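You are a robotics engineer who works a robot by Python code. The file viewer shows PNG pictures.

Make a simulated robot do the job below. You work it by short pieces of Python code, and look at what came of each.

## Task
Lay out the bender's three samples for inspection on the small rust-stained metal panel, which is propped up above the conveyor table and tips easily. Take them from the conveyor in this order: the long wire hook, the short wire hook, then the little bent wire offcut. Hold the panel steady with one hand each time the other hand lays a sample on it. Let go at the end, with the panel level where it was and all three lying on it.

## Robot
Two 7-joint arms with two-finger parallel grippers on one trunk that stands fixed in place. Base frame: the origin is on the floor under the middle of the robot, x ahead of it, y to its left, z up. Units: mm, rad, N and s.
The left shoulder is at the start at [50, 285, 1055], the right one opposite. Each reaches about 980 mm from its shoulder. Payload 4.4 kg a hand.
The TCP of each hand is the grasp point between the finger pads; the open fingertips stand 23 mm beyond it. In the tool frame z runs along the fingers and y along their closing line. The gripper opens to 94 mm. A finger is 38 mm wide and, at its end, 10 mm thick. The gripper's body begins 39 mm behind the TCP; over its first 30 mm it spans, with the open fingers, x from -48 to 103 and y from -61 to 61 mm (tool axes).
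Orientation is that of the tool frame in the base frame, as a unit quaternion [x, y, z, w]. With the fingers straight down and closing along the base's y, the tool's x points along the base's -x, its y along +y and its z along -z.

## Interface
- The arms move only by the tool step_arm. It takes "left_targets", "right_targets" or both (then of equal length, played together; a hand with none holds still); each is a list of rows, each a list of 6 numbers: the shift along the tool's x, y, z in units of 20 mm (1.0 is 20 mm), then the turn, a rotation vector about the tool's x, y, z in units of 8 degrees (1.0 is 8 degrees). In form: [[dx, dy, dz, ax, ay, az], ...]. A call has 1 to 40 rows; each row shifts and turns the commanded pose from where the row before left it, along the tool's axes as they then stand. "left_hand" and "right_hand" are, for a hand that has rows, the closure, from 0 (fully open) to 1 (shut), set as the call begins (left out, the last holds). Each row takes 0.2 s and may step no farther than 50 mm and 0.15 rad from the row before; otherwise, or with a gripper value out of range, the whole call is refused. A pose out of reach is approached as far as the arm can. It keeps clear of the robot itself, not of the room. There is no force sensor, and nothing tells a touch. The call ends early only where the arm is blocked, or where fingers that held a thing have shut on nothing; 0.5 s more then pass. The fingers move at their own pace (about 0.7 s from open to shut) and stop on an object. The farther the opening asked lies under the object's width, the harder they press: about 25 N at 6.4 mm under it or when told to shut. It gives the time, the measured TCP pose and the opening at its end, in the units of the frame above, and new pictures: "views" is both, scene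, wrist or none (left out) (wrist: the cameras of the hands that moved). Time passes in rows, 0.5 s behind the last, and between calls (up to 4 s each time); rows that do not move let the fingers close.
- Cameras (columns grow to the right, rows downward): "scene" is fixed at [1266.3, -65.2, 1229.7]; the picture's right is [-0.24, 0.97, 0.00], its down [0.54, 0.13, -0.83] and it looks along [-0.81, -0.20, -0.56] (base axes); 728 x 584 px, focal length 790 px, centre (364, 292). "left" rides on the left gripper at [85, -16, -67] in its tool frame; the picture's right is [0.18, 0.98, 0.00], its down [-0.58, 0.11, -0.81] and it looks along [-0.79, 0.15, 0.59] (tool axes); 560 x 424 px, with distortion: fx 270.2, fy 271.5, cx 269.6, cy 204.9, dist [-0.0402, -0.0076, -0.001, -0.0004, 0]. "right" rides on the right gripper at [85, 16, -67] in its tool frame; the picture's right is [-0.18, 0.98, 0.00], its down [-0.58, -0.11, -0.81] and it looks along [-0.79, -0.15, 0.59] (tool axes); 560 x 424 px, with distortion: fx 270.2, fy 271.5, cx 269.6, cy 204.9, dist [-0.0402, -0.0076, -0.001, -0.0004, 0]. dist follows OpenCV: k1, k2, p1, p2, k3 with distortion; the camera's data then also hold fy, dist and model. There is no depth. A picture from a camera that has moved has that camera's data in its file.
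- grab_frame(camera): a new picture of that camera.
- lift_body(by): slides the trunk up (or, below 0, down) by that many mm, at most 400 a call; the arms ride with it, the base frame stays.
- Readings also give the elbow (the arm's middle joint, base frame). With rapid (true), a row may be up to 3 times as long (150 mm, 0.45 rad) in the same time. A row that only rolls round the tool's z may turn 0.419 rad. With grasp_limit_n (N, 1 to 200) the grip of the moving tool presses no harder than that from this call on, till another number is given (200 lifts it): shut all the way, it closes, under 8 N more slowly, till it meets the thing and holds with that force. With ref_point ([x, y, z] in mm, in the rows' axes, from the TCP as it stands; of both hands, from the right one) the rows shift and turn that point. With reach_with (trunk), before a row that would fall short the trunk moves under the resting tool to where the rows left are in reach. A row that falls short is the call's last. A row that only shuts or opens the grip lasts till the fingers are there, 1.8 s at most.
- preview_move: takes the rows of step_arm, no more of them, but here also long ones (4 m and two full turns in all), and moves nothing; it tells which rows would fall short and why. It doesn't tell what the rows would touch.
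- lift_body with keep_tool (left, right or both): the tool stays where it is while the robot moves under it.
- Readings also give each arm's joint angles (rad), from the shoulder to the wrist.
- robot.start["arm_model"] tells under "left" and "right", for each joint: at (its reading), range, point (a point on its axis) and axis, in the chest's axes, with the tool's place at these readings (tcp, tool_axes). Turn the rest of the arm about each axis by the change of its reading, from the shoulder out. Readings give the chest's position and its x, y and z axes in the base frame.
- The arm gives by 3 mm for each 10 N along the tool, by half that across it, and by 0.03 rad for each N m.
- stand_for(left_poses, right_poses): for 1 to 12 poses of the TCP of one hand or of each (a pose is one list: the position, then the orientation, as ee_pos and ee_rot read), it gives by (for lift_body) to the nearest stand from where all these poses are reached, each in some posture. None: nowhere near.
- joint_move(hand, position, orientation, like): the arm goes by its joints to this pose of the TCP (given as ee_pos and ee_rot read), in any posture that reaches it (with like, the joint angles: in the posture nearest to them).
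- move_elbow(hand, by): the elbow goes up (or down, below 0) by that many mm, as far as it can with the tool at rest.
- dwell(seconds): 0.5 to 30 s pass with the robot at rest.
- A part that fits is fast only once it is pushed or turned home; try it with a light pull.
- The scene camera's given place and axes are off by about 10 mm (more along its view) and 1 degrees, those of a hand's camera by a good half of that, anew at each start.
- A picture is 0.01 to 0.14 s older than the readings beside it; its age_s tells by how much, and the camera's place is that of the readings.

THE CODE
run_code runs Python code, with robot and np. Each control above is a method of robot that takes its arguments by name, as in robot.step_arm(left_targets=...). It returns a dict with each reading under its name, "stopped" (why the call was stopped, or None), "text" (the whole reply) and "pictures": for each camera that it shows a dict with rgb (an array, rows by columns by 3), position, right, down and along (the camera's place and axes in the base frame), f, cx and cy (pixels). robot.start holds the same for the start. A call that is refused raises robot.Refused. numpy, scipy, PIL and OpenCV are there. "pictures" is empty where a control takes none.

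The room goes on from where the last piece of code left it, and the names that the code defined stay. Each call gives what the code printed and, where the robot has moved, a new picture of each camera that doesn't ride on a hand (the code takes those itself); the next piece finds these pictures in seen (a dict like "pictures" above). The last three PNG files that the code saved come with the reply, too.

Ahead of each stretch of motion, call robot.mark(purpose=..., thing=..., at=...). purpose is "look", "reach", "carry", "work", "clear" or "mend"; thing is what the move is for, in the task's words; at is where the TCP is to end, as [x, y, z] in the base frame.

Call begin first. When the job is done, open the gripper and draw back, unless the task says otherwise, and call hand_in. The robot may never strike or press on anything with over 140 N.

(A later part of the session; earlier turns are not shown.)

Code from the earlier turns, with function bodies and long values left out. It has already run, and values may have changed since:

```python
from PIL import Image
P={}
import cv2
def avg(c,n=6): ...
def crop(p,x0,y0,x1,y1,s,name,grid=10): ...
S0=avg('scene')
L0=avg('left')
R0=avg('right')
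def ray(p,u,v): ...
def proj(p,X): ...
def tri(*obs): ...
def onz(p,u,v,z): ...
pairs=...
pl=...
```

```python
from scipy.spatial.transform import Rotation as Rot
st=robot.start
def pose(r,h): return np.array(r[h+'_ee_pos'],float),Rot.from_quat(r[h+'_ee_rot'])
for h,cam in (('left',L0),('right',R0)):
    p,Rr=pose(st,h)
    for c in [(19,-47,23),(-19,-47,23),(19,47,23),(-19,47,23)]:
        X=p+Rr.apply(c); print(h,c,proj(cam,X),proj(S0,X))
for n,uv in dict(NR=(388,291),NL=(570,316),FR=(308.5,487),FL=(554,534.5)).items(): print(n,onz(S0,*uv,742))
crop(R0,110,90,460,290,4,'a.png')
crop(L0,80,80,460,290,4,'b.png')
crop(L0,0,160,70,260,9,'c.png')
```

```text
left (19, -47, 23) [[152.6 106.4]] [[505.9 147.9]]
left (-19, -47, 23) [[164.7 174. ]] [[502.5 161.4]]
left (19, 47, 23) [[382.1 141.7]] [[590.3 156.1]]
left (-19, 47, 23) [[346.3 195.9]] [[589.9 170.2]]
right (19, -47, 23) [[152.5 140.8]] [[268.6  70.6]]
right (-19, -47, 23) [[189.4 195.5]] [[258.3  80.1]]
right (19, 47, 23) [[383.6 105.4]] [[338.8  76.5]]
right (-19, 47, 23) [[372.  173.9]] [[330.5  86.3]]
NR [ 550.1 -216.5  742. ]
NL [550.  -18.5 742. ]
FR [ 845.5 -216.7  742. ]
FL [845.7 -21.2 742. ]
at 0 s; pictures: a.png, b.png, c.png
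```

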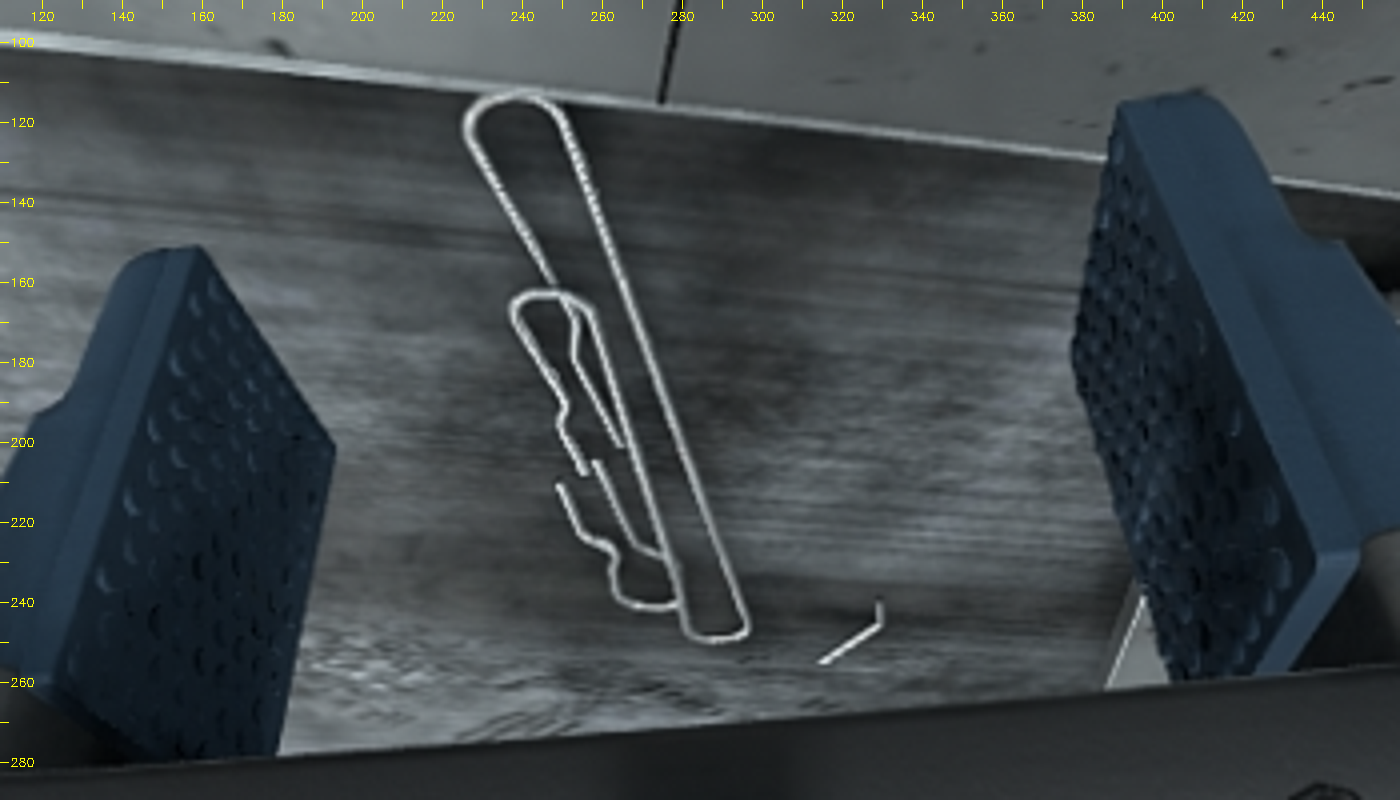

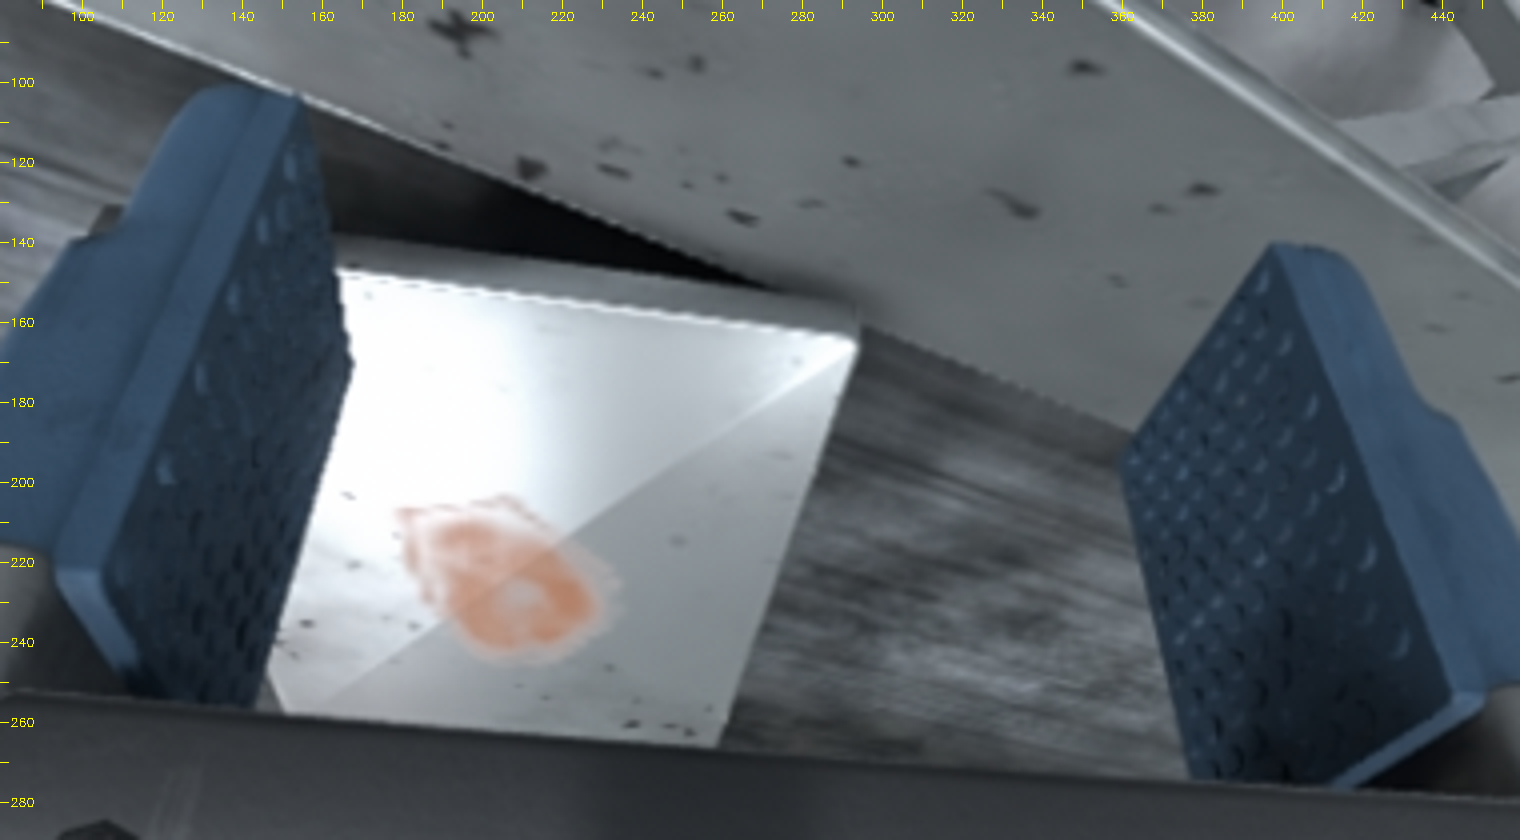

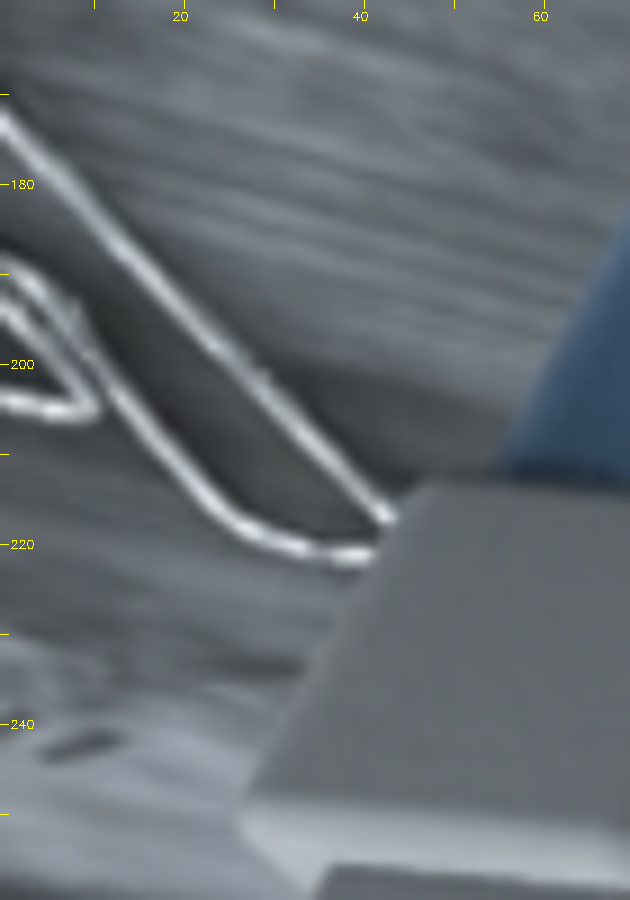

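```python
from scipy.optimize import least_squares
# views: name -> (cam type, picture, tcp pos, tcp rot)
V={'S0':('scene',S0,None,None),'L0':('left',L0,*pose(st,'left')),'R0':('right',R0,*pose(st,'right'))}
CI={'scene':0,'left':6,'right':12}
def corr(p,c,x):
    d=x[CI[c]:CI[c]+6]
    M=np.array([p['right'],p['down'],p['along']]).T
    U,_,Vt=np.linalg.svd(M);M=U@Vt
    q=dict(p);q['position']=np.array(p['position'])+M@d[:3]
    M2=M@Rot.from_rotvec(np.radians(d[3:])).as_matrix()
    q['right'],q['down'],q['along']=M2.T
    return q
def fproj(p,X):
    Y=(np.atleast_2d(X)-p['position'])@np.array([p['right'],p['down'],p['along']]).T
    x=Y[:,0]/Y[:,2];y=Y[:,1]/Y[:,2]
    if 'dist' in p:
        k1,k2,p1,p2,k3=p['dist'];r2=x*x+y*y;g=1+k1*r2+k2*r2*r2
        x,y=x*g+2*p1*x*y+p2*(r2+2*x*x),y*g+p1*(r2+2*y*y)+2*p2*x*y
    return np.c_[p['f']*x+p['cx'],p.get('fy',p['f'])*y+p['cy']]
W={}
for k,(a,b) in pairs.items(): W[k]={'S0':a,'R0':b}
for k,(a,b) in pl.items(): W[k]={'S0':a,'L0':b}
del W['cornerNL']
W['cross']['R0']=(528,121.5);W['spot5']['R0']=(506,207);W['sk3']['R0']=(506,141);W['sk2']['R0']=(530,137.5);W['sk1']['R0']=(553,140)
W['k4']={'S0':(411.3,193.5),'R0':(475.7,60.5)};W['k5']={'S0':(392,193.7),'R0':(440.7,62.3)};W['k6']={'S0':(408,209),'R0':(460.7,79.7)}
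W['k7']={'S0':(423.8,222.6),'R0':(477.5,92.7)};W['k8']={'S0':(366.3,181.6),'R0':(396,46.7)};W['k9']={'S0':(434.5,188.8),'R0':(520.3,53.8)}
W['k10']={'S0':(454.5,237.5),'R0':(510.7,104.3)};W['k11']={'S0':(555.7,269.6),'L0':(292.3,120)};W['k12']={'S0':(585,232),'L0':(350.3,96.3)}
W['k13']={'S0':(526,255.3),'L0':(253.7,95.5)};W['k14']={'S0':(518.5,260.3),'L0':(243.3,97.8)};W['k15']={'S0':(549,228.5),'L0':(293,71.7)}
W['k16']={'S0':(392.5,232.5),'R0':(429,102.5)}
# tool points: (view, hand pose, function of geometry g, uv)
# g = [a, zt, xb, y1, y2, zb, zp, xb2, dy]
g0=np.array([19,23,25,22,40,-50,-25,-25,0.]);gs=np.array([1,.7,20,20,20,20,20,20,.4])
T=[]
def tip(sx,sy,w=94): return lambda g:np.array([sx*g[0],sy*(w/2+g[8]),g[1]])
def padtop(sx,sy,w=94): return lambda g:np.array([sx*g[0],sy*(w/2+g[8]),g[6]])
def bolt(i,front=False): return lambda g:np.array([g[7] if front else g[2],[-g[4],-g[3],g[3],g[4]][i],g[5]])
pL,pR=pose(st,'left'),pose(st,'right')
for f,uv in [(tip(1,-1),(159,151)),(tip(-1,-1),(193.5,201)),(tip(1,1),(388.7,115.3)),(tip(-1,1),(377,177)),(padtop(1,1),(438.5,228)),(padtop(1,-1),(120.5,260.5))]: T.append(('R0',pR,f,uv,1.))
for f,uv in [(tip(1,-1),(154.7,103.7)),(tip(-1,-1),(168,170.5)),(tip(1,1),(397.5,140.3)),(tip(-1,1),(359,194.5)),(padtop(1,-1),(105,222.5)),(padtop(1,1),(442,252.5))]: T.append(('L0',pL,f,uv,1.))
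for i,uv in enumerate([(204,594),(391.5,607.5),(792,627),(927,631)]): T.append(('L0',pL,bolt(i),np.array(uv)/2-.25,.7))
for i,uv in enumerate([(220.5,632.5),(348,627.5),(716,606.5),(887,593.5)]): T.append(('R0',pR,bolt(i),np.array(uv)/2-.25,.7))
for i,uv in enumerate([(516.5,108.3),(533.6,109.7),(575.7,113.5),(593.2,115)]): T.append(('S0',pL,bolt(i,True),uv,.5))
for i,uv in [(0,(260.3,29)),(2,(308.7,33)),(3,(323.2,33.7))]: T.append(('S0',pR,bolt(i,True),uv,.5))
for ps,f,uv in [(pR,tip(-1,-1),(259.7,84)),(pR,tip(1,-1),(269.5,75)),(pR,tip(-1,1),(332.3,90.8)),(pL,tip(-1,-1),(503.3,165.5)),(pL,tip(-1,1),(591.5,175))]: T.append(('S0',ps,f,uv,.8))
beltpts=['off_a','off_b','off_c','lo_e1','lo_e2','lo_k']
panelpts=['spot%d'%i for i in range(1,9)]
def BA(verbose=True):
    names=[k for k in W if len(W[k])>=2]
    X0=[tri(*[(V[v][1],*uv) for v,uv in W[k].items()])[0] for k in names]
    x0=np.r_[np.zeros(18),g0,705,742,np.ravel(X0)]
    sig=np.array([6,6,12,.6,.6,.6]+[3.5,3.5,5,.35,.35,.35]*2)
    def res(x):
        C={v:corr(V[v][1],V[v][0],x) for v in V};g=x[18:27];X=x[29:].reshape(-1,3)
        r=[x[:18]/sig,(g-g0)/gs]
        for k,Xk in zip(names,X):
            for v,uv in W[k].items(): r.append((fproj(C[v],Xk)[0]-uv)/.5)
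            if k in beltpts: r.append([(Xk[2]-x[27])/.3])
            if k in panelpts: r.append([(Xk[2]-x[28])/.3])
        for v,(p,Rr),f,uv,s in T: r.append((fproj(C[v],p+Rr.apply(f(g)))[0]-uv)/s)
        return np.concatenate(r)
    s=least_squares(res,x0,loss='soft_l1',f_scale=2)
    cov=np.linalg.inv(s.jac.T@s.jac);sd=np.sqrt(np.diag(cov))
    if verbose:
        with np.printoptions(precision=2):
            print('rms',np.sqrt(np.mean(s.fun**2)),np.abs(s.fun).max());print(s.x[:18].reshape(3,6));print(sd[:18].reshape(3,6));print('g',s.x[18:27]);print('z',s.x[27:29],sd[27:29])
    return s.x,dict(zip(names,s.x[29:].reshape(-1,3)))
xc,PT=BA()
for k in PT: print(k,PT[k])
```

```text
rms 0.4843964865236278 2.07902279708292
[[ 0.32 -6.04 -4.49 -0.09 -0.1  -0.12]
 [-2.67 -1.32  5.29 -0.73 -0.72  0.1 ]
 [-2.85 -2.64 -1.41  0.1   0.17  0.43]]
[[2.2  2.67 1.5  0.16 0.13 0.08]
 [0.19 0.65 0.64 0.16 0.09 0.09]
 [0.17 0.64 0.65 0.13 0.09 0.09]]
g [ 18.14  22.91  25.74  21.5   39.19 -47.51 -27.38 -25.46   0.53]
z [705.28 746.96] [1.21 1.09]
off_a [ 778.6 -334.4  705.3]
off_b [ 805.4 -333.2  705.3]
off_c [ 848.4 -368.6  705.2]
sh_e1 [ 637.7 -476.3  706.5]
sh_e2 [ 630.7 -463.   707.9]
lo_e1 [ 625.  -456.9  705.4]
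lo_e2 [ 617.2 -443.5  705.3]
sh_k [ 580.8 -458.4  708.1]
lo_k [ 698.8 -452.5  705.2]
hole [ 697.9 -109.8  748.6]
spot1 [ 738.1 -194.   746.9]
spot2 [ 731.7 -152.2  746.9]
spot3 [808.  -61.6 746.9]
spot4 [812.1 -35.2 746.9]
spot5 [652.3 -57.8 747.1]
spot6 [753.  -75.4 746.9]
spot7 [ 645.8 -166.   747. ]
spot8 [ 689.8 -170.1  746.9]
cross [ 472.1 -120.6  752.2]
sk1 [518.9 -57.1 740.1]
sk2 [512.7 -89.1 737.1]
sk3 [ 520.8 -109.9  730.6]
k4 [ 374.7 -227.3  781.4]
k5 [ 374.3 -252.7  777.7]
k6 [ 397.  -226.8  770.6]
k7 [ 416.8 -202.7  765. ]
k8 [ 354.8 -291.3  781. ]
k9 [ 369.4 -199.   788.8]
k10 [ 437.8 -160.9  761.6]
k11 [482.3 -39.5 761.8]
k12 [437.2 -12.5 789.3]
k13 [463.8 -74.2 764.6]
k14 [469.9 -81.8 760.3]
k15 [430.3 -52.8 784.7]
k16 [ 429.4 -239.1  752.9]
at 0 s; pictures: none, as the robot has not moved
```

```python
S0c,L0c,R0c=corr(S0,'scene',xc),corr(L0,'left',xc),corr(R0,'right',xc)
def ortho(p,z,x0,x1,y0,y1,s,name,step=20,gain=1):
    # picture: up = +x, left = +y
    xs=x1-(np.arange(int((x1-x0)*s))+.5)/s; ys=y1-(np.arange(int((y1-y0)*s))+.5)/s
    XX,YY=np.meshgrid(xs,ys,indexing='ij')
    uv=fproj(p,np.c_[XX.ravel(),YY.ravel(),np.full(XX.size,z)]).astype(np.float32).reshape(*XX.shape,2)
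    a=cv2.remap(p['rgb'],uv[...,0],uv[...,1],cv2.INTER_CUBIC)
    a=np.clip(a.astype(float)*gain,0,255).astype(np.uint8)
    b=a.copy()
    for x in range(int(np.ceil(x0/step))*step,int(x1),step):
        r=int((x1-x)*s);cv2.line(b,(0,r),(a.shape[1],r),(255,255,0),1)
    for y in range(int(np.ceil(y0/step))*step,int(y1),step):
        c=int((y1-y)*s);cv2.line(b,(c,0),(c,a.shape[0]),(255,255,0),1)
    a=cv2.addWeighted(a,.8,b,.2,0)
    for x in range(int(np.ceil(x0/step))*step,int(x1),step): cv2.putText(a,str(x),(2,int((x1-x)*s)+4),0,.4,(255,160,0),1)
    for y in range(int(np.ceil(y0/step))*step,int(y1),step): cv2.putText(a,str(y),(int((y1-y)*s)-18,12),0,.36,(255,160,0),1)
    if name: Image.fromarray(a).save(name)
    return a
ortho(S0c,705.3,430,880,-530,-280,3,'a.png')
ortho(R0c,705.3,430,880,-530,-280,3,'b.png')
ortho(S0c,747,500,880,-260,40,3,'c.png')
for n,uv in dict(NR=(388,291),NL=(570,316),FR=(308.5,487),FL=(554,534.5)).items(): print(n,onz(S0c,*uv,747))
for z in (747,740,735,732,730,727): print(z,fproj(S0c,[846,-25,z]),fproj(S0c,[845,-219,z]),fproj(L0c,[549,-22,z]))
```

```text
NR [ 549.5 -217.8  747. ]
NL [548.5 -19.2 747. ]
FR [ 845.3 -217.3  747. ]
FL [844.8 -21.1 747. ]
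747 [[548.7 534.7]] [[306.6 486.3]] [[292.9 165. ]]
740 [[547.5 540.7]] [[307.  492.2]] [[292.6 160.3]]
735 [[546.7 545. ]] [[307.2 496.4]] [[292.4 157. ]]
732 [[546.2 547.5]] [[307.4 498.9]] [[292.3 155.1]]
730 [[545.9 549.2]] [[307.5 500.6]] [[292.2 153.8]]
727 [[545.4 551.7]] [[307.6 503. ]] [[292.1 151.9]]
at 0 s; pictures: a.png, b.png, c.png
```

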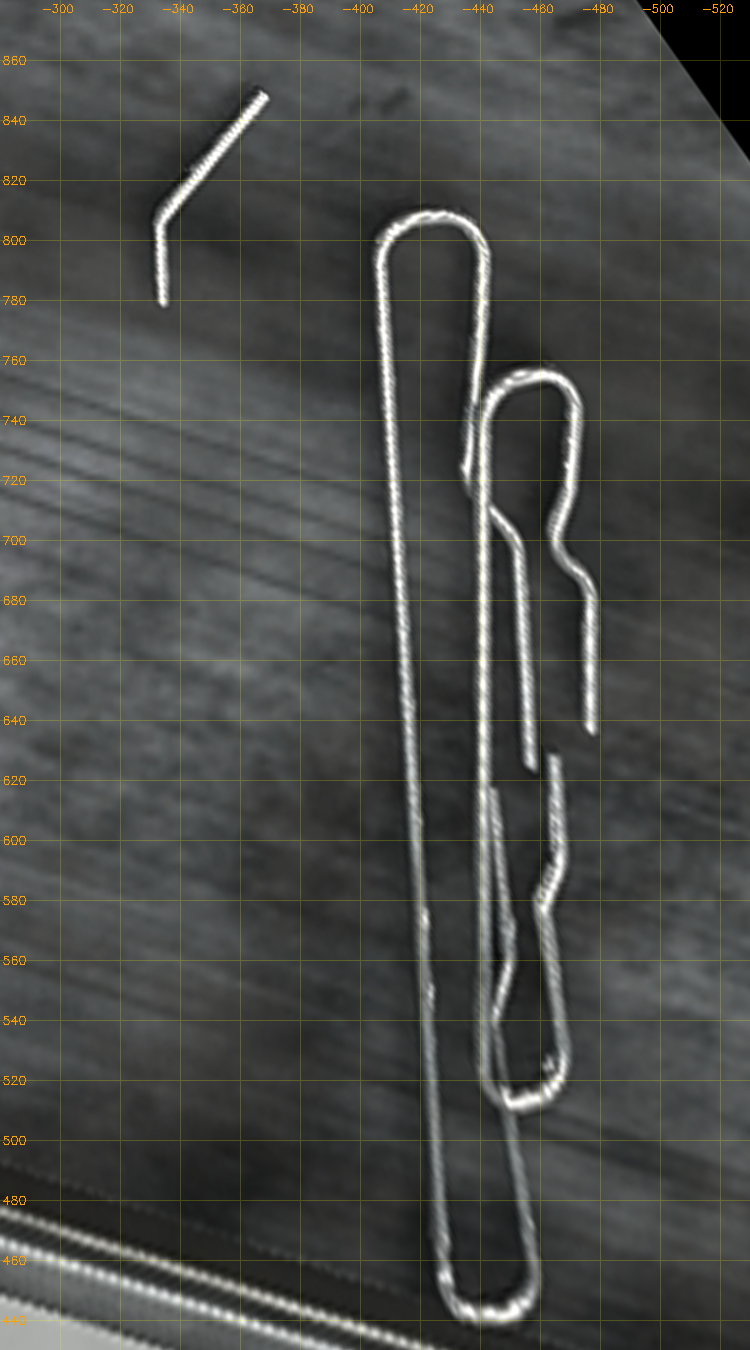

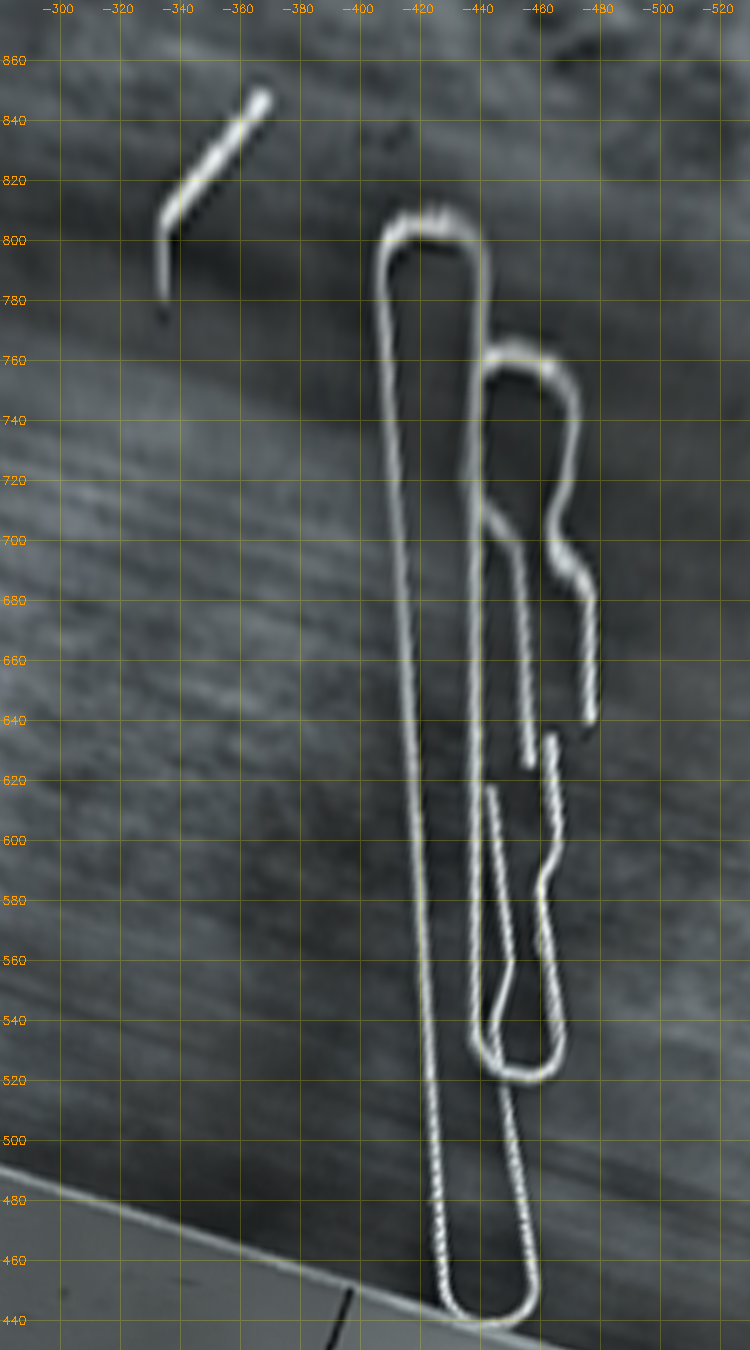

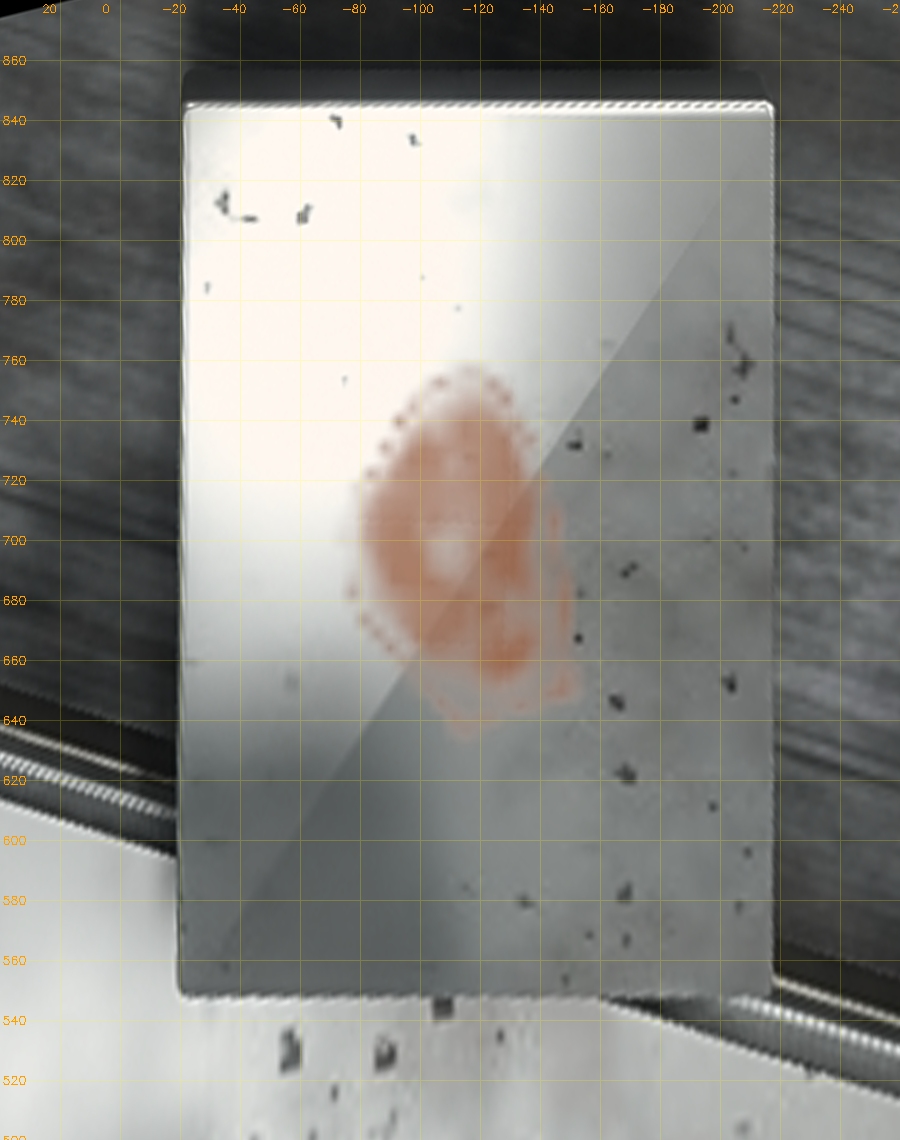

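```python
from scipy.spatial.transform import Slerp
from math import comb
cmd={h:pose(st,h) for h in ('left','right')}
DOWN=Rot.from_quat([0,1,0,0])
def ori(yaw=0,roll=0,pitch=0):
    return Rot.from_euler('z',yaw,degrees=True)*Rot.from_euler('x',roll,degrees=True)*Rot.from_euler('y',pitch,degrees=True)*DOWN
def bez(pts,R0_,R1_,n,rspan=(0,1),ease=True):
    pts=np.array(pts,float);m=len(pts)-1;t=np.linspace(0,1,400)
    C=sum(comb(m,i)*((1-t)**(m-i)*t**i)[:,None]*pts[i] for i in range(m+1))
    L=np.r_[0,np.cumsum(np.linalg.norm(np.diff(C,axis=0),axis=1))]+t*1e-6;L/=L[-1]
    u=np.arange(1,n+1)/n;s=u*u*(3-2*u) if ease else u
    sl=Slerp([0,1],Rot.concatenate([R0_,R1_]))
    return [(np.array([np.interp(k,L,C[:,j]) for j in range(3)]),sl(float(np.clip((k-rspan[0])/(rspan[1]-rspan[0]),0,1)))) for k in s]
def rows(start,path):
    p,Rr=start;out=[]
    for q,Q in path:
        out.append([float(v) for v in np.r_[Rr.inv().apply(q-p)/20,np.degrees((Rr.inv()*Q).as_rotvec())/8]]);p,Rr=q,Q
    return out
last=st
def go(h,path,hand=None,**kw):
    global last
    a={h+'_targets':rows(cmd[h],path)}
    if hand is not None:a[h+'_hand']=hand
    r=robot.step_arm(**a,**kw);last=r;cmd[h]=path[-1]
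    p,Rr=pose(r,h)
    with np.printoptions(precision=2):
        print('t',r['t'],'stopped',r['stopped'],'pos',p,'err',p-cmd[h][0],'rot err deg',np.degrees((Rr*cmd[h][1].inv()).as_rotvec()))
    print('widths',r['left_width'],r['right_width'],'elbow',r[h+'_elbow'],'q',r[h+'_joint angles'],'chest',r['chest position'],'L',r['left_ee_pos'])
    return r
def prev(h,path,start=None): print(robot.preview_move(**{h+'_targets':rows(start or cmd[h],path)})['text'])
def clos(w): return 1-w/94
# slope plate
sp=np.array([PT[k] for k in PT if k[0]=='k' or k.startswith('sk') or k=='cross'])
cs=np.linalg.lstsq(np.c_[sp[:,:2],np.ones(len(sp))],sp[:,2],rcond=None)[0];print('slope',cs.round(4).tolist())
def onslope(p,u,v):
    o,r=ray(p,u,v);n=np.array([cs[0],cs[1],-1]);return o+r*(-(cs[2]+n@o)/(n@r))
print('top edge',onslope(S0c,350,151),onslope(S0c,600,223),'low edge',onslope(S0c,350,267),onslope(S0c,274,240),onslope(S0c,590,348))
def ground(X,panel=True):
    z=cs[0]*X[:,0]+cs[1]*X[:,1]+cs[2]
    g=np.where(z<720,703.3,np.where(z<806,z,0))
    if panel: g=np.where((X[:,0]>547)&(X[:,0]<847)&(X[:,1]>-219)&(X[:,1]<-19),747,g)
    return g
def box(x0,x1,y0,y1,z0,z1,n=5): return np.array(np.meshgrid(np.linspace(x0,x1,n),np.linspace(y0,y1,n),np.linspace(z0,z1,n))).reshape(3,-1).T
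def clear(path,w,h):
    s=-1 if h=='left' else 1
    F=np.r_[box(-19,19,w/2,w/2+12,-39,23),box(-19,19,-w/2-12,-w/2,-39,23)]
    B=np.r_[box(-48,48,-48,48,-210,-39),box(48,105,s*16-25,s*16+25,-110,-45)]
    return [(round(float((lambda X:(X[:,2]-ground(X)).min())(p+Q.apply(F)))),round(float((lambda X:(X[:,2]-ground(X)).min())(p+Q.apply(B))))) for p,Q in path]
TH=20
RL=ori(0,-(90-TH));print(RL.as_matrix().round(2).tolist())
preL=np.array([697,26,758.4])
pathL=bez([cmd['left'][0],(560,-10,885),(690,65,805),preL],cmd['left'][1],RL,16,rspan=(0,.95))
print(clear(pathL,38,'left'));prev('left',pathL)
preR=np.array([625,-416,775.])
pathR=bez([cmd['right'][0],(520,-405,915),(625,-416,860),preR],cmd['right'][1],ori(3.4),12)
print(clear(pathR,16,'right'));prev('right',pathR)
q=lambda p,R_:[*map(float,p),*map(float,R_.as_quat())]
print(robot.stand_for(left_poses=[q((697,-7,746),RL)],right_poses=[q((625,-417,726),ori(3.4)),q((697,-75,770),ori(0)),q((822,-347,726),ori(-39)),q((697,-192,770),ori(-12))])['text'])
```

```text
slope [-0.4961, 0.1765, 1007.7322]
top edge [ 304.8 -326.8  798.9] [425.7   3.2 797.1] low edge [ 473.9 -282.1  722.8] [ 434.2 -394.7  722.7] [570.9   5.2 725.4]
[[-1.0, 0.0, 0.0], [0.0, 0.34, -0.94], [-0.0, -0.94, -0.34]]
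[(66, 122), (69, 123), (72, 113), (76, 114), (80, 114), (83, 110), (84, 107), (84, 100), (83, 92), (87, 82), (73, 71), (57, 70), (43, 51), (30, 35), (21, 26), (18, 23)]
every row is in reach
[(119, 161), (127, 163), (139, 161), (153, 175), (180, 188), (168, 197), (151, 201), (128, 190), (101, 163), (75, 137), (56, 118), (49, 111)]
every row is in reach
by: -100.0
at 0 s; pictures: scene
```

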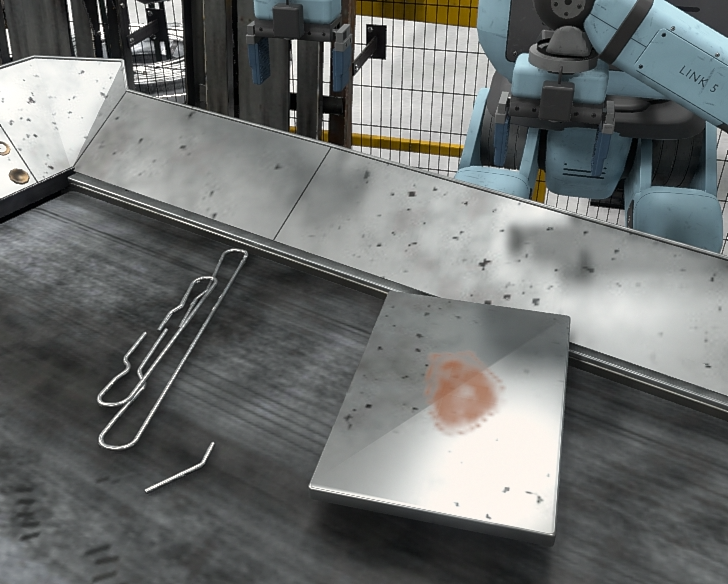

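```python
print('L',robot.stand_for(left_poses=[q((697,-7,746),RL)])['text'])
for nm,p,R_ in [('long',(625,-417,726),ori(3.4)),('placeL',(697,-75,770),ori(0)),('off',(822,-347,726),ori(-39)),('off2',(815,-341,726),ori(-39)),('off3',(793,-334,726),ori(0)),('offhi',(822,-347,800),ori(-39)),('placeO',(697,-192,770),ori(-12))]:
    print(nm,robot.stand_for(right_poses=[q(p,R_)])['text']);prev('right',[(np.array(p,float),R_)])
AM=st['arm_model']
def fk(h,qq,chest=(0.4,0.5,1055.1)):
    m=AM[h];Tm=np.eye(4);pts=[]
    for i in range(7):
        a=np.array(m['axis'][i]);a=a/np.linalg.norm(a);p=np.array(m['point'][i]);pts.append(Tm[:3,:3]@p+Tm[:3,3])
        Ri=Rot.from_rotvec(a*(qq[i]-m['at'][i])).as_matrix();Ti=np.eye(4);Ti[:3,:3]=Ri;Ti[:3,3]=p-Ri@p;Tm=Tm@Ti
    return np.array(pts)+chest,Tm[:3,:3]@m['tcp']+Tm[:3,3]+chest,Rot.from_matrix(Tm[:3,:3]@np.array(m['tool_axes']).T)
def track(h,q0,path,chest=(0.4,0.5,1055.1),pr=True):
    qq=np.array(q0,float);rg=np.array(AM[h]['range'])
    for p,Q in path:
        qp=np.clip(qq,rg[:,0]+1e-3,rg[:,1]-1e-3)
        def f(x):
            _,t,R_=fk(h,x,chest);return np.r_[(t-p),300*(R_*Q.inv()).as_rotvec(),2*(x-qp)]
        qq=least_squares(f,qp,bounds=(rg[:,0],rg[:,1])).x
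    pts,t,_=fk(h,qq,chest)
    if pr: print(qq.round(2).tolist(),'elbow',pts[3],'wrist',pts[5],'err',np.linalg.norm(t-p).round(1))
    return qq
track('left',st['left_joint angles'],pathL)
q1=track('right',st['right_joint angles'],pathR)
q2=track('right',q1,bez([preR,(697,-75,770)],ori(0),ori(0),10))
q3=track('right',q2,bez([(697,-75,770),(822,-347,726)],ori(0),ori(-39),10))
```

```text
L by: -100.0
long by: 0.0
every row is in reach
placeL by: -100.0
every row is in reach
off by: -100.0
every row is in reach
off2 by: -100.0
every row is in reach
off3 by: -100.0
every row is in reach
offhi by: -100.0
every row is in reach
placeO by: -100.0
every row is in reach
[0.74, 0.19, -0.61, 1.2, 1.64, -1.19, 0.36] elbow [341.  353.3 758.9] wrist [697.  178.2 813.8] err 0.0
[0.8, 0.83, -0.72, 1.6, 1.07, -1.79, 0.43] elbow [ 270.4 -585.9  861.3] wrist [ 625.1 -416.   937. ] err 0.0
[1.02, 0.18, -0.93, 1.24, 0.86, -1.82, 0.79] elbow [ 411.1 -342.2  847. ] wrist [697. -75. 932.] err 0.0
[1.14, 0.3, -0.79, 0.63, 0.82, -1.58, 0.84] elbow [ 424.7 -395.8  899.3] wrist [ 822. -347.  888.] err 0.0
at 0 s; pictures: scene
```

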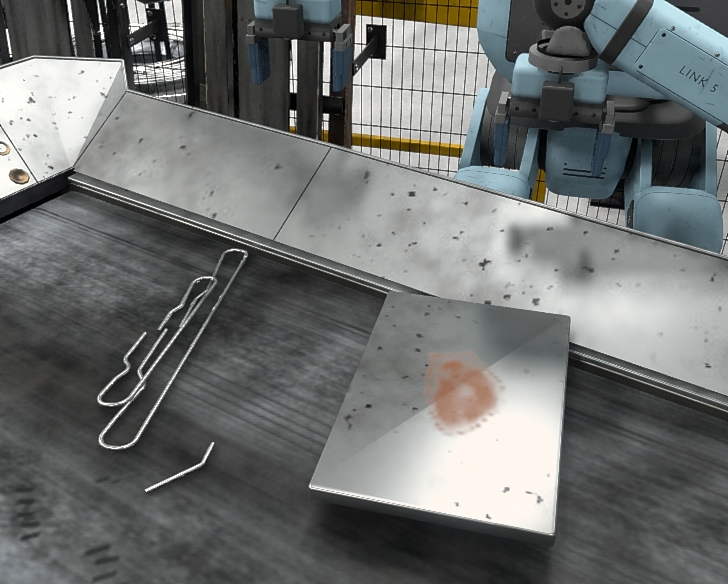

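```python
r=robot.preview_move(left_targets=rows(cmd['left'],pathL));print({k:v for k,v in r.items() if k!='pictures'})
def ik(h,q0,p,Q,ez,chest=(0.4,0.5,1055.1)):
    rg=np.array(AM[h]['range']);qp=np.clip(q0,rg[:,0]+1e-3,rg[:,1]-1e-3)
    def f(x):
        pts,t,R_=fk(h,x,chest);return np.r_[(t-p),300*(R_*Q.inv()).as_rotvec(),.2*(pts[3,2]-ez),.1*(x-qp)]
    return least_squares(f,qp,bounds=(rg[:,0],rg[:,1])).x
# points on the side plate for arm clearance
gx,gy=np.meshgrid(np.arange(100,900,8.),np.arange(-900,800,8.));G=np.c_[gx.ravel(),gy.ravel()];gz=cs[0]*G[:,0]+cs[1]*G[:,1]+cs[2];G=np.c_[G,gz][(gz>720)&(gz<802)]
from scipy.spatial import cKDTree
GT=cKDTree(G)
def armclear(h,qq,chest=(0.4,0.5,1055.1)):
    pts,_,_=fk(h,qq,chest);X=np.concatenate([np.linspace(pts[a],pts[b],15) for a,b in((1,3),(3,4),(4,5))]);return round(GT.query(X)[0].min())
app=np.array([690,45,790.])
for ez in (950,1000,1040):
    qa=ik('left',np.array(st['left_joint angles']),app,RL,ez);print(ez,qa.round(2).tolist(),fk('left',qa)[0][3],armclear('left',qa))
    qg=track('left',qa,bez([app,(697,-7,746)],RL,RL,6));print('  grasp clear',armclear('left',qg))
    pp=[fk('left',np.array(st['left_joint angles'])*(1-s)+qa*s)[1:] for s in np.linspace(0,1,9)]
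    print([p.round().tolist() for p,_ in pp]);print(clear(pp,94,'left'))
print([armclear('right',x) for x in (q1,q2,q3)])
```

```text
{'stopped': None, 'text': 'every row is in reach', 'every row is in reach': ''}
950 [1.29, 0.5, -1.64, 1.29, 2.72, -0.71, 0.01] [414.2 468.2 950. ] 97
[1.23, 0.36, -1.63, 1.16, 2.71, -0.7, -0.04] elbow [426.7 415.8 920.1] wrist [697.  145.2 801.4] err 0.0
  grasp clear 70
[[429.0, -64.0, 888.0], [434.0, -66.0, 861.0], [443.0, -66.0, 841.0], [459.0, -64.0, 827.0], [484.0, -59.0, 818.0], [521.0, -50.0, 811.0], [570.0, -32.0, 805.0], [627.0, -2.0, 799.0], [690.0, 45.0, 790.0]]
[(61, 123), (39, 101), (19, 83), (4, 69), (-2, 52), (1, 51), (-7, 48), (30, 49), (23, 55)]
1000 [1.36, 0.49, -1.75, 1.29, 2.86, -0.69, -0.08] [421.4 465.8 973.6] 110
[1.29, 0.36, -1.74, 1.16, 2.86, -0.68, -0.12] elbow [433.9 413.6 939.7] wrist [697.  145.2 801.4] err 0.0
  grasp clear 83
[[429.0, -64.0, 888.0], [430.0, -66.0, 860.0], [435.0, -66.0, 839.0], [449.0, -64.0, 825.0], [473.0, -60.0, 817.0], [511.0, -52.0, 811.0], [562.0, -35.0, 805.0], [623.0, -4.0, 799.0], [690.0, 45.0, 791.0]]
[(61, 123), (36, 99), (15, 80), (-1, 65), (-7, 53), (-4, 34), (-7, 45), (30, 48), (24, 56)]
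1040 [1.37, 0.49, -1.76, 1.3, 2.86, -0.69, -0.07] [421.8 466.  975.9] 112
[1.29, 0.36, -1.74, 1.16, 2.86, -0.68, -0.12] elbow [433.9 413.6 939.7] wrist [697.  145.2 801.4] err 0.0
  grasp clear 83
[[429.0, -64.0, 888.0], [430.0, -66.0, 860.0], [435.0, -66.0, 839.0], [448.0, -64.0, 825.0], [473.0, -60.0, 817.0], [511.0, -52.0, 811.0], [561.0, -35.0, 806.0], [623.0, -4.0, 799.0], [690.0, 45.0, 792.0]]
[(61, 123), (37, 99), (15, 80), (-1, 65), (-7, 54), (-4, 35), (-7, 45), (31, 48), (25, 57)]
[81, 92, 143]
at 0 s; pictures: scene
```

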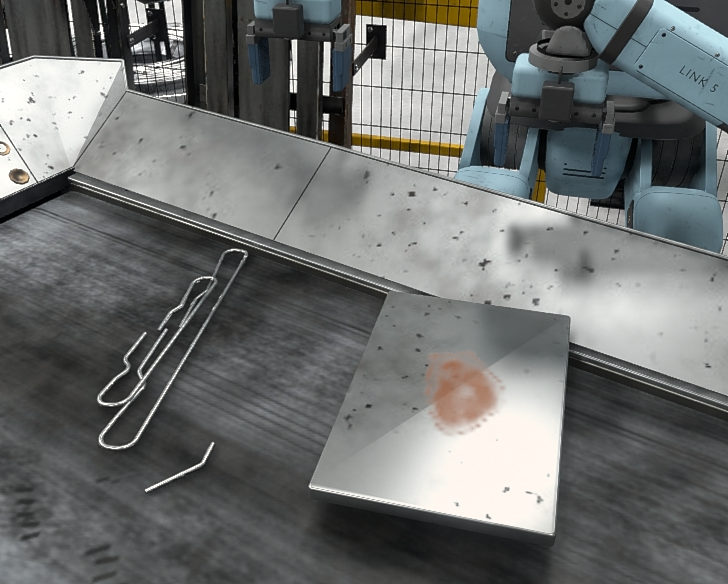

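```python
for TH in (20,25):
  RL=ori(0,-(90-TH))
  for app in ([660,40,870.],[640,30,890.]):
    qa=ik('left',np.array(st['left_joint angles']),np.array(app),RL,1000);print(TH,app,qa.round(2).tolist(),fk('left',qa)[0][3],armclear('left',qa))
    qg=track('left',qa,bez([app,(697,60,800),(697,-7,748)],RL,RL,8));print('  grasp clear',armclear('left',qg))
    pp=[fk('left',np.array(st['left_joint angles'])*(1-s)+qa*s)[1:] for s in np.linspace(0,1,9)]
    print([p.round().tolist() for p,_ in pp]);print(clear(pp,94,'left'))
```

```text
20 [660, 40, 870.0] [1.42, 0.57, -1.66, 1.49, 2.69, -0.64, 0.17] [ 410.1  496.2 1000. ] 157
[1.23, 0.36, -1.62, 1.16, 2.7, -0.7, -0.03] elbow [426.2 416.5 919.5] wrist [697.  145.2 803.4] err 0.0
  grasp clear 70
[[429.0, -64.0, 888.0], [432.0, -63.0, 868.0], [438.0, -61.0, 855.0], [450.0, -58.0, 849.0], [472.0, -52.0, 848.0], [504.0, -43.0, 852.0], [548.0, -27.0, 858.0], [601.0, -1.0, 865.0], [660.0, 40.0, 870.0]]
[(61, 123), (43, 109), (29, 91), (21, 84), (22, 80), (33, 82), (46, 90), (81, 102), (103, 118)]
20 [640, 30, 890.0] [1.42, 0.59, -1.62, 1.57, 2.58, -0.6, 0.29] [ 406.2  502.7 1000. ] 167
[1.19, 0.36, -1.55, 1.16, 2.61, -0.72, 0.02] elbow [421.5 416.7 907.2] wrist [697.  145.2 803.4] err 0.0
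  grasp clear 62
[[429.0, -64.0, 888.0], [432.0, -63.0, 871.0], [438.0, -61.0, 860.0], [449.0, -58.0, 856.0], [468.0, -53.0, 858.0], [497.0, -45.0, 863.0], [537.0, -30.0, 872.0], [585.0, -7.0, 881.0], [640.0, 30.0, 890.0]]
[(61, 123), (45, 110), (33, 93), (27, 88), (29, 86), (41, 89), (61, 98), (91, 112), (123, 130)]
25 [660, 40, 870.0] [1.42, 0.57, -1.63, 1.5, 2.5, -0.67, 0.34] [ 411.1  494.5 1000. ] 165
[1.23, 0.36, -1.59, 1.18, 2.52, -0.7, 0.13] elbow [426.8 416.3 920.9] wrist [697.  139.8 816.5] err 0.0
  grasp clear 77
[[429.0, -64.0, 888.0], [435.0, -63.0, 869.0], [445.0, -61.0, 856.0], [461.0, -57.0, 849.0], [483.0, -50.0, 847.0], [515.0, -40.0, 849.0], [556.0, -24.0, 855.0], [605.0, 2.0, 862.0], [660.0, 40.0, 870.0]]
[(61, 123), (46, 106), (33, 94), (26, 88), (27, 85), (37, 87), (55, 94), (80, 106), (104, 122)]
25 [640, 30, 890.0] [1.42, 0.58, -1.59, 1.57, 2.4, -0.65, 0.46] [ 407.6  500.3 1000. ] 175
[1.19, 0.36, -1.53, 1.18, 2.43, -0.72, 0.17] elbow [422.3 416.2 908.7] wrist [697.  139.8 816.5] err 0.0
  grasp clear 69
[[429.0, -64.0, 888.0], [436.0, -63.0, 872.0], [445.0, -61.0, 861.0], [459.0, -57.0, 856.0], [480.0, -51.0, 856.0], [508.0, -42.0, 861.0], [545.0, -27.0, 869.0], [590.0, -4.0, 879.0], [640.0, 30.0, 890.0]]
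[(61, 123), (47, 108), (37, 96), (32, 92), (34, 91), (45, 94), (64, 103), (90, 117), (124, 134)]
at 0 s; pictures: none, as the robot has not moved
```

```python
TH=25;RL=ori(0,-(90-TH));app=np.array([655,35,895.])
qa=ik('left',np.array(st['left_joint angles']),app,RL,1045)
pp=[fk('left',np.array(st['left_joint angles'])*(1-s)+qa*s)[1:] for s in np.linspace(0,1,13)]
cl=clear(pp,94,'left');print(qa.round(2).tolist(),cl)
qg=track('left',qa,bez([app,(697,60,800),(697,-7,748)],RL,RL,8));print('grasp clear',armclear('left',qg))
assert min(c[0] for c in cl)>20
robot.mark(purpose='reach',thing='rust-stained metal panel',at=[697,-7,748])
r=robot.joint_move(hand='left',position=app.tolist(),orientation=RL.as_quat().tolist(),like=qa.tolist());last=r
print(r['text'])
cmd['left']=(app,RL)
L1=avg('left',3);Image.fromarray(L1['rgb']).resize((1120,848),Image.BICUBIC).save('a.png');rL1=r;S1=avg('scene',3)
```

```text
[1.55, 0.56, -1.77, 1.53, 2.67, -0.62, 0.27] [(61, 123), (51, 113), (41, 104), (33, 94), (28, 91), (27, 89), (30, 89), (37, 92), (49, 98), (65, 106), (85, 117), (119, 130), (129, 145)]
[1.29, 0.36, -1.71, 1.18, 2.68, -0.67, 0.04] elbow [434.7 414.5 943.3] wrist [697.  139.8 816.5] err 0.0
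grasp clear 91
t: 2.5
left_ee_pos: [654.7, 35.8, 895.4]
left_ee_rot: [0.0, 0.842, -0.539, -0.003]
left_width: 94.2
left_joint angles: [1.504, 0.569, -1.695, 1.524, 2.58, -0.644, 0.328]
left_elbow: [414.5, 497.9, 1028.3]
right_ee_pos: [339.0, -381.2, 923.5]
right_ee_rot: [0.001, 1.0, 0.0, 0.0]
right_width: 93.8
right_joint angles: [0.492, 1.349, -0.309, 2.475, 1.6, -1.845, 0.995]
right_elbow: [110.9, -694.6, 978.0]
trunk travel left (down, up): [-134.0, 430.0]
chest position: [0.4, 0.5, 1055.2]
chest axes: [[1.0, 0.0001, 0.0], [-0.0001, 1.0, 0.0], [0.0, 0.0, 1.0]]
at 2 s; pictures: scene, a.png
```

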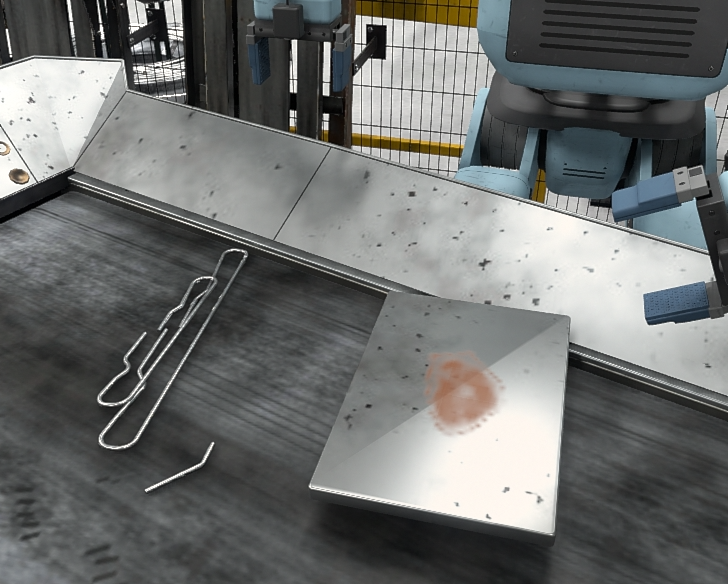

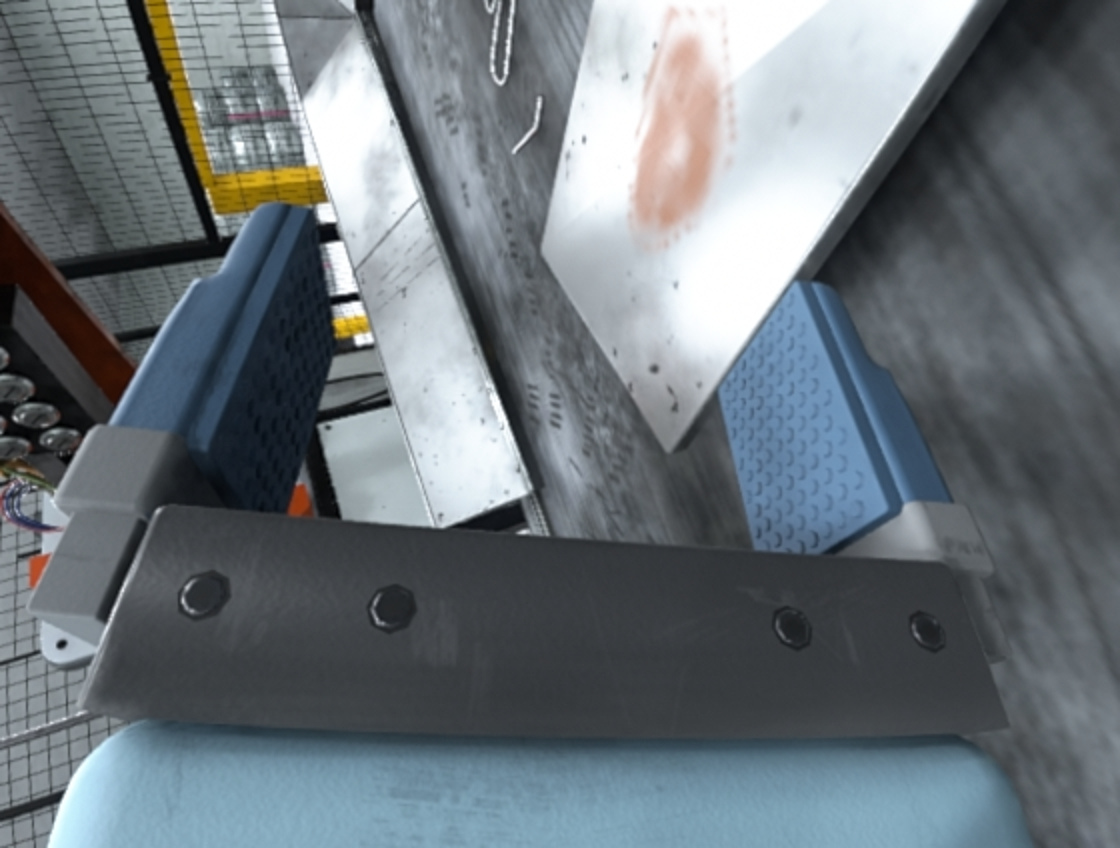

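```python
def overlay(p,lines,name,box_=None,s=2,ret=False):
    x0,y0,x1,y1=box_ or (0,0,p['rgb'].shape[1],p['rgb'].shape[0])
    crop(p,x0,y0,x1,y1,s,name,grid=10 if s>3 else 20);a=np.array(Image.open(name)).copy()
    for L_,col in lines:
        L_=np.array(L_,float)
        if len(L_)>1: L_=np.concatenate([np.linspace(L_[i],L_[i+1],max(2,int(np.linalg.norm(L_[i]-L_[i+1])/4))) for i in range(len(L_)-1)])
        Y=(L_-p['position'])@np.array([p['right'],p['down'],p['along']]).T
        L_=L_[(Y[:,2]>5)&(np.hypot(Y[:,0],Y[:,1])<1.5*Y[:,2])]
        if len(L_)==0: continue
        for u,v in fproj(p,L_): cv2.circle(a,(int((u-x0+.5)*s),int((v-y0+.5)*s)),1,col,-1)
    Image.fromarray(a).save(name)
def panel_lines(zt=747,zb=732): 
    c=[(548.5,-218),(548.5,-19.5),(846,-20.5),(846,-218),(548.5,-218)]
    return [([(*k,zt) for k in c],(255,0,0)),([(*k,zb) for k in c],(0,255,0))]
L1c=corr(L1,'left',xc)
overlay(L1c,panel_lines()+[([PT[k]],(255,0,255)) for k in PT],'a.png',(230,0,450,240),5)
for k in panelpts+beltpts: print(k,fproj(L1c,PT[k]))
crop(S1,600,150,728,340,6,'b.png')
```

```text
spot1 [[292.6  68. ]]
spot2 [[310.3  82. ]]
spot3 [[328.  183.2]]
spot4 [[338.2 202.2]]
spot5 [[400.   55.7]]
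spot6 [[339.  140.9]]
spot7 [[329.1 -10. ]]
spot8 [[313.4  36.4]]
off_a [[270.5  45.4]]
off_b [[268.2  61.5]]
off_c [[257.   73.9]]
lo_e1 [[255.  -93.4]]
lo_e2 [[259.3 -98.3]]
lo_k [[250.1 -35.8]]
at 2 s; pictures: a.png, b.png
```

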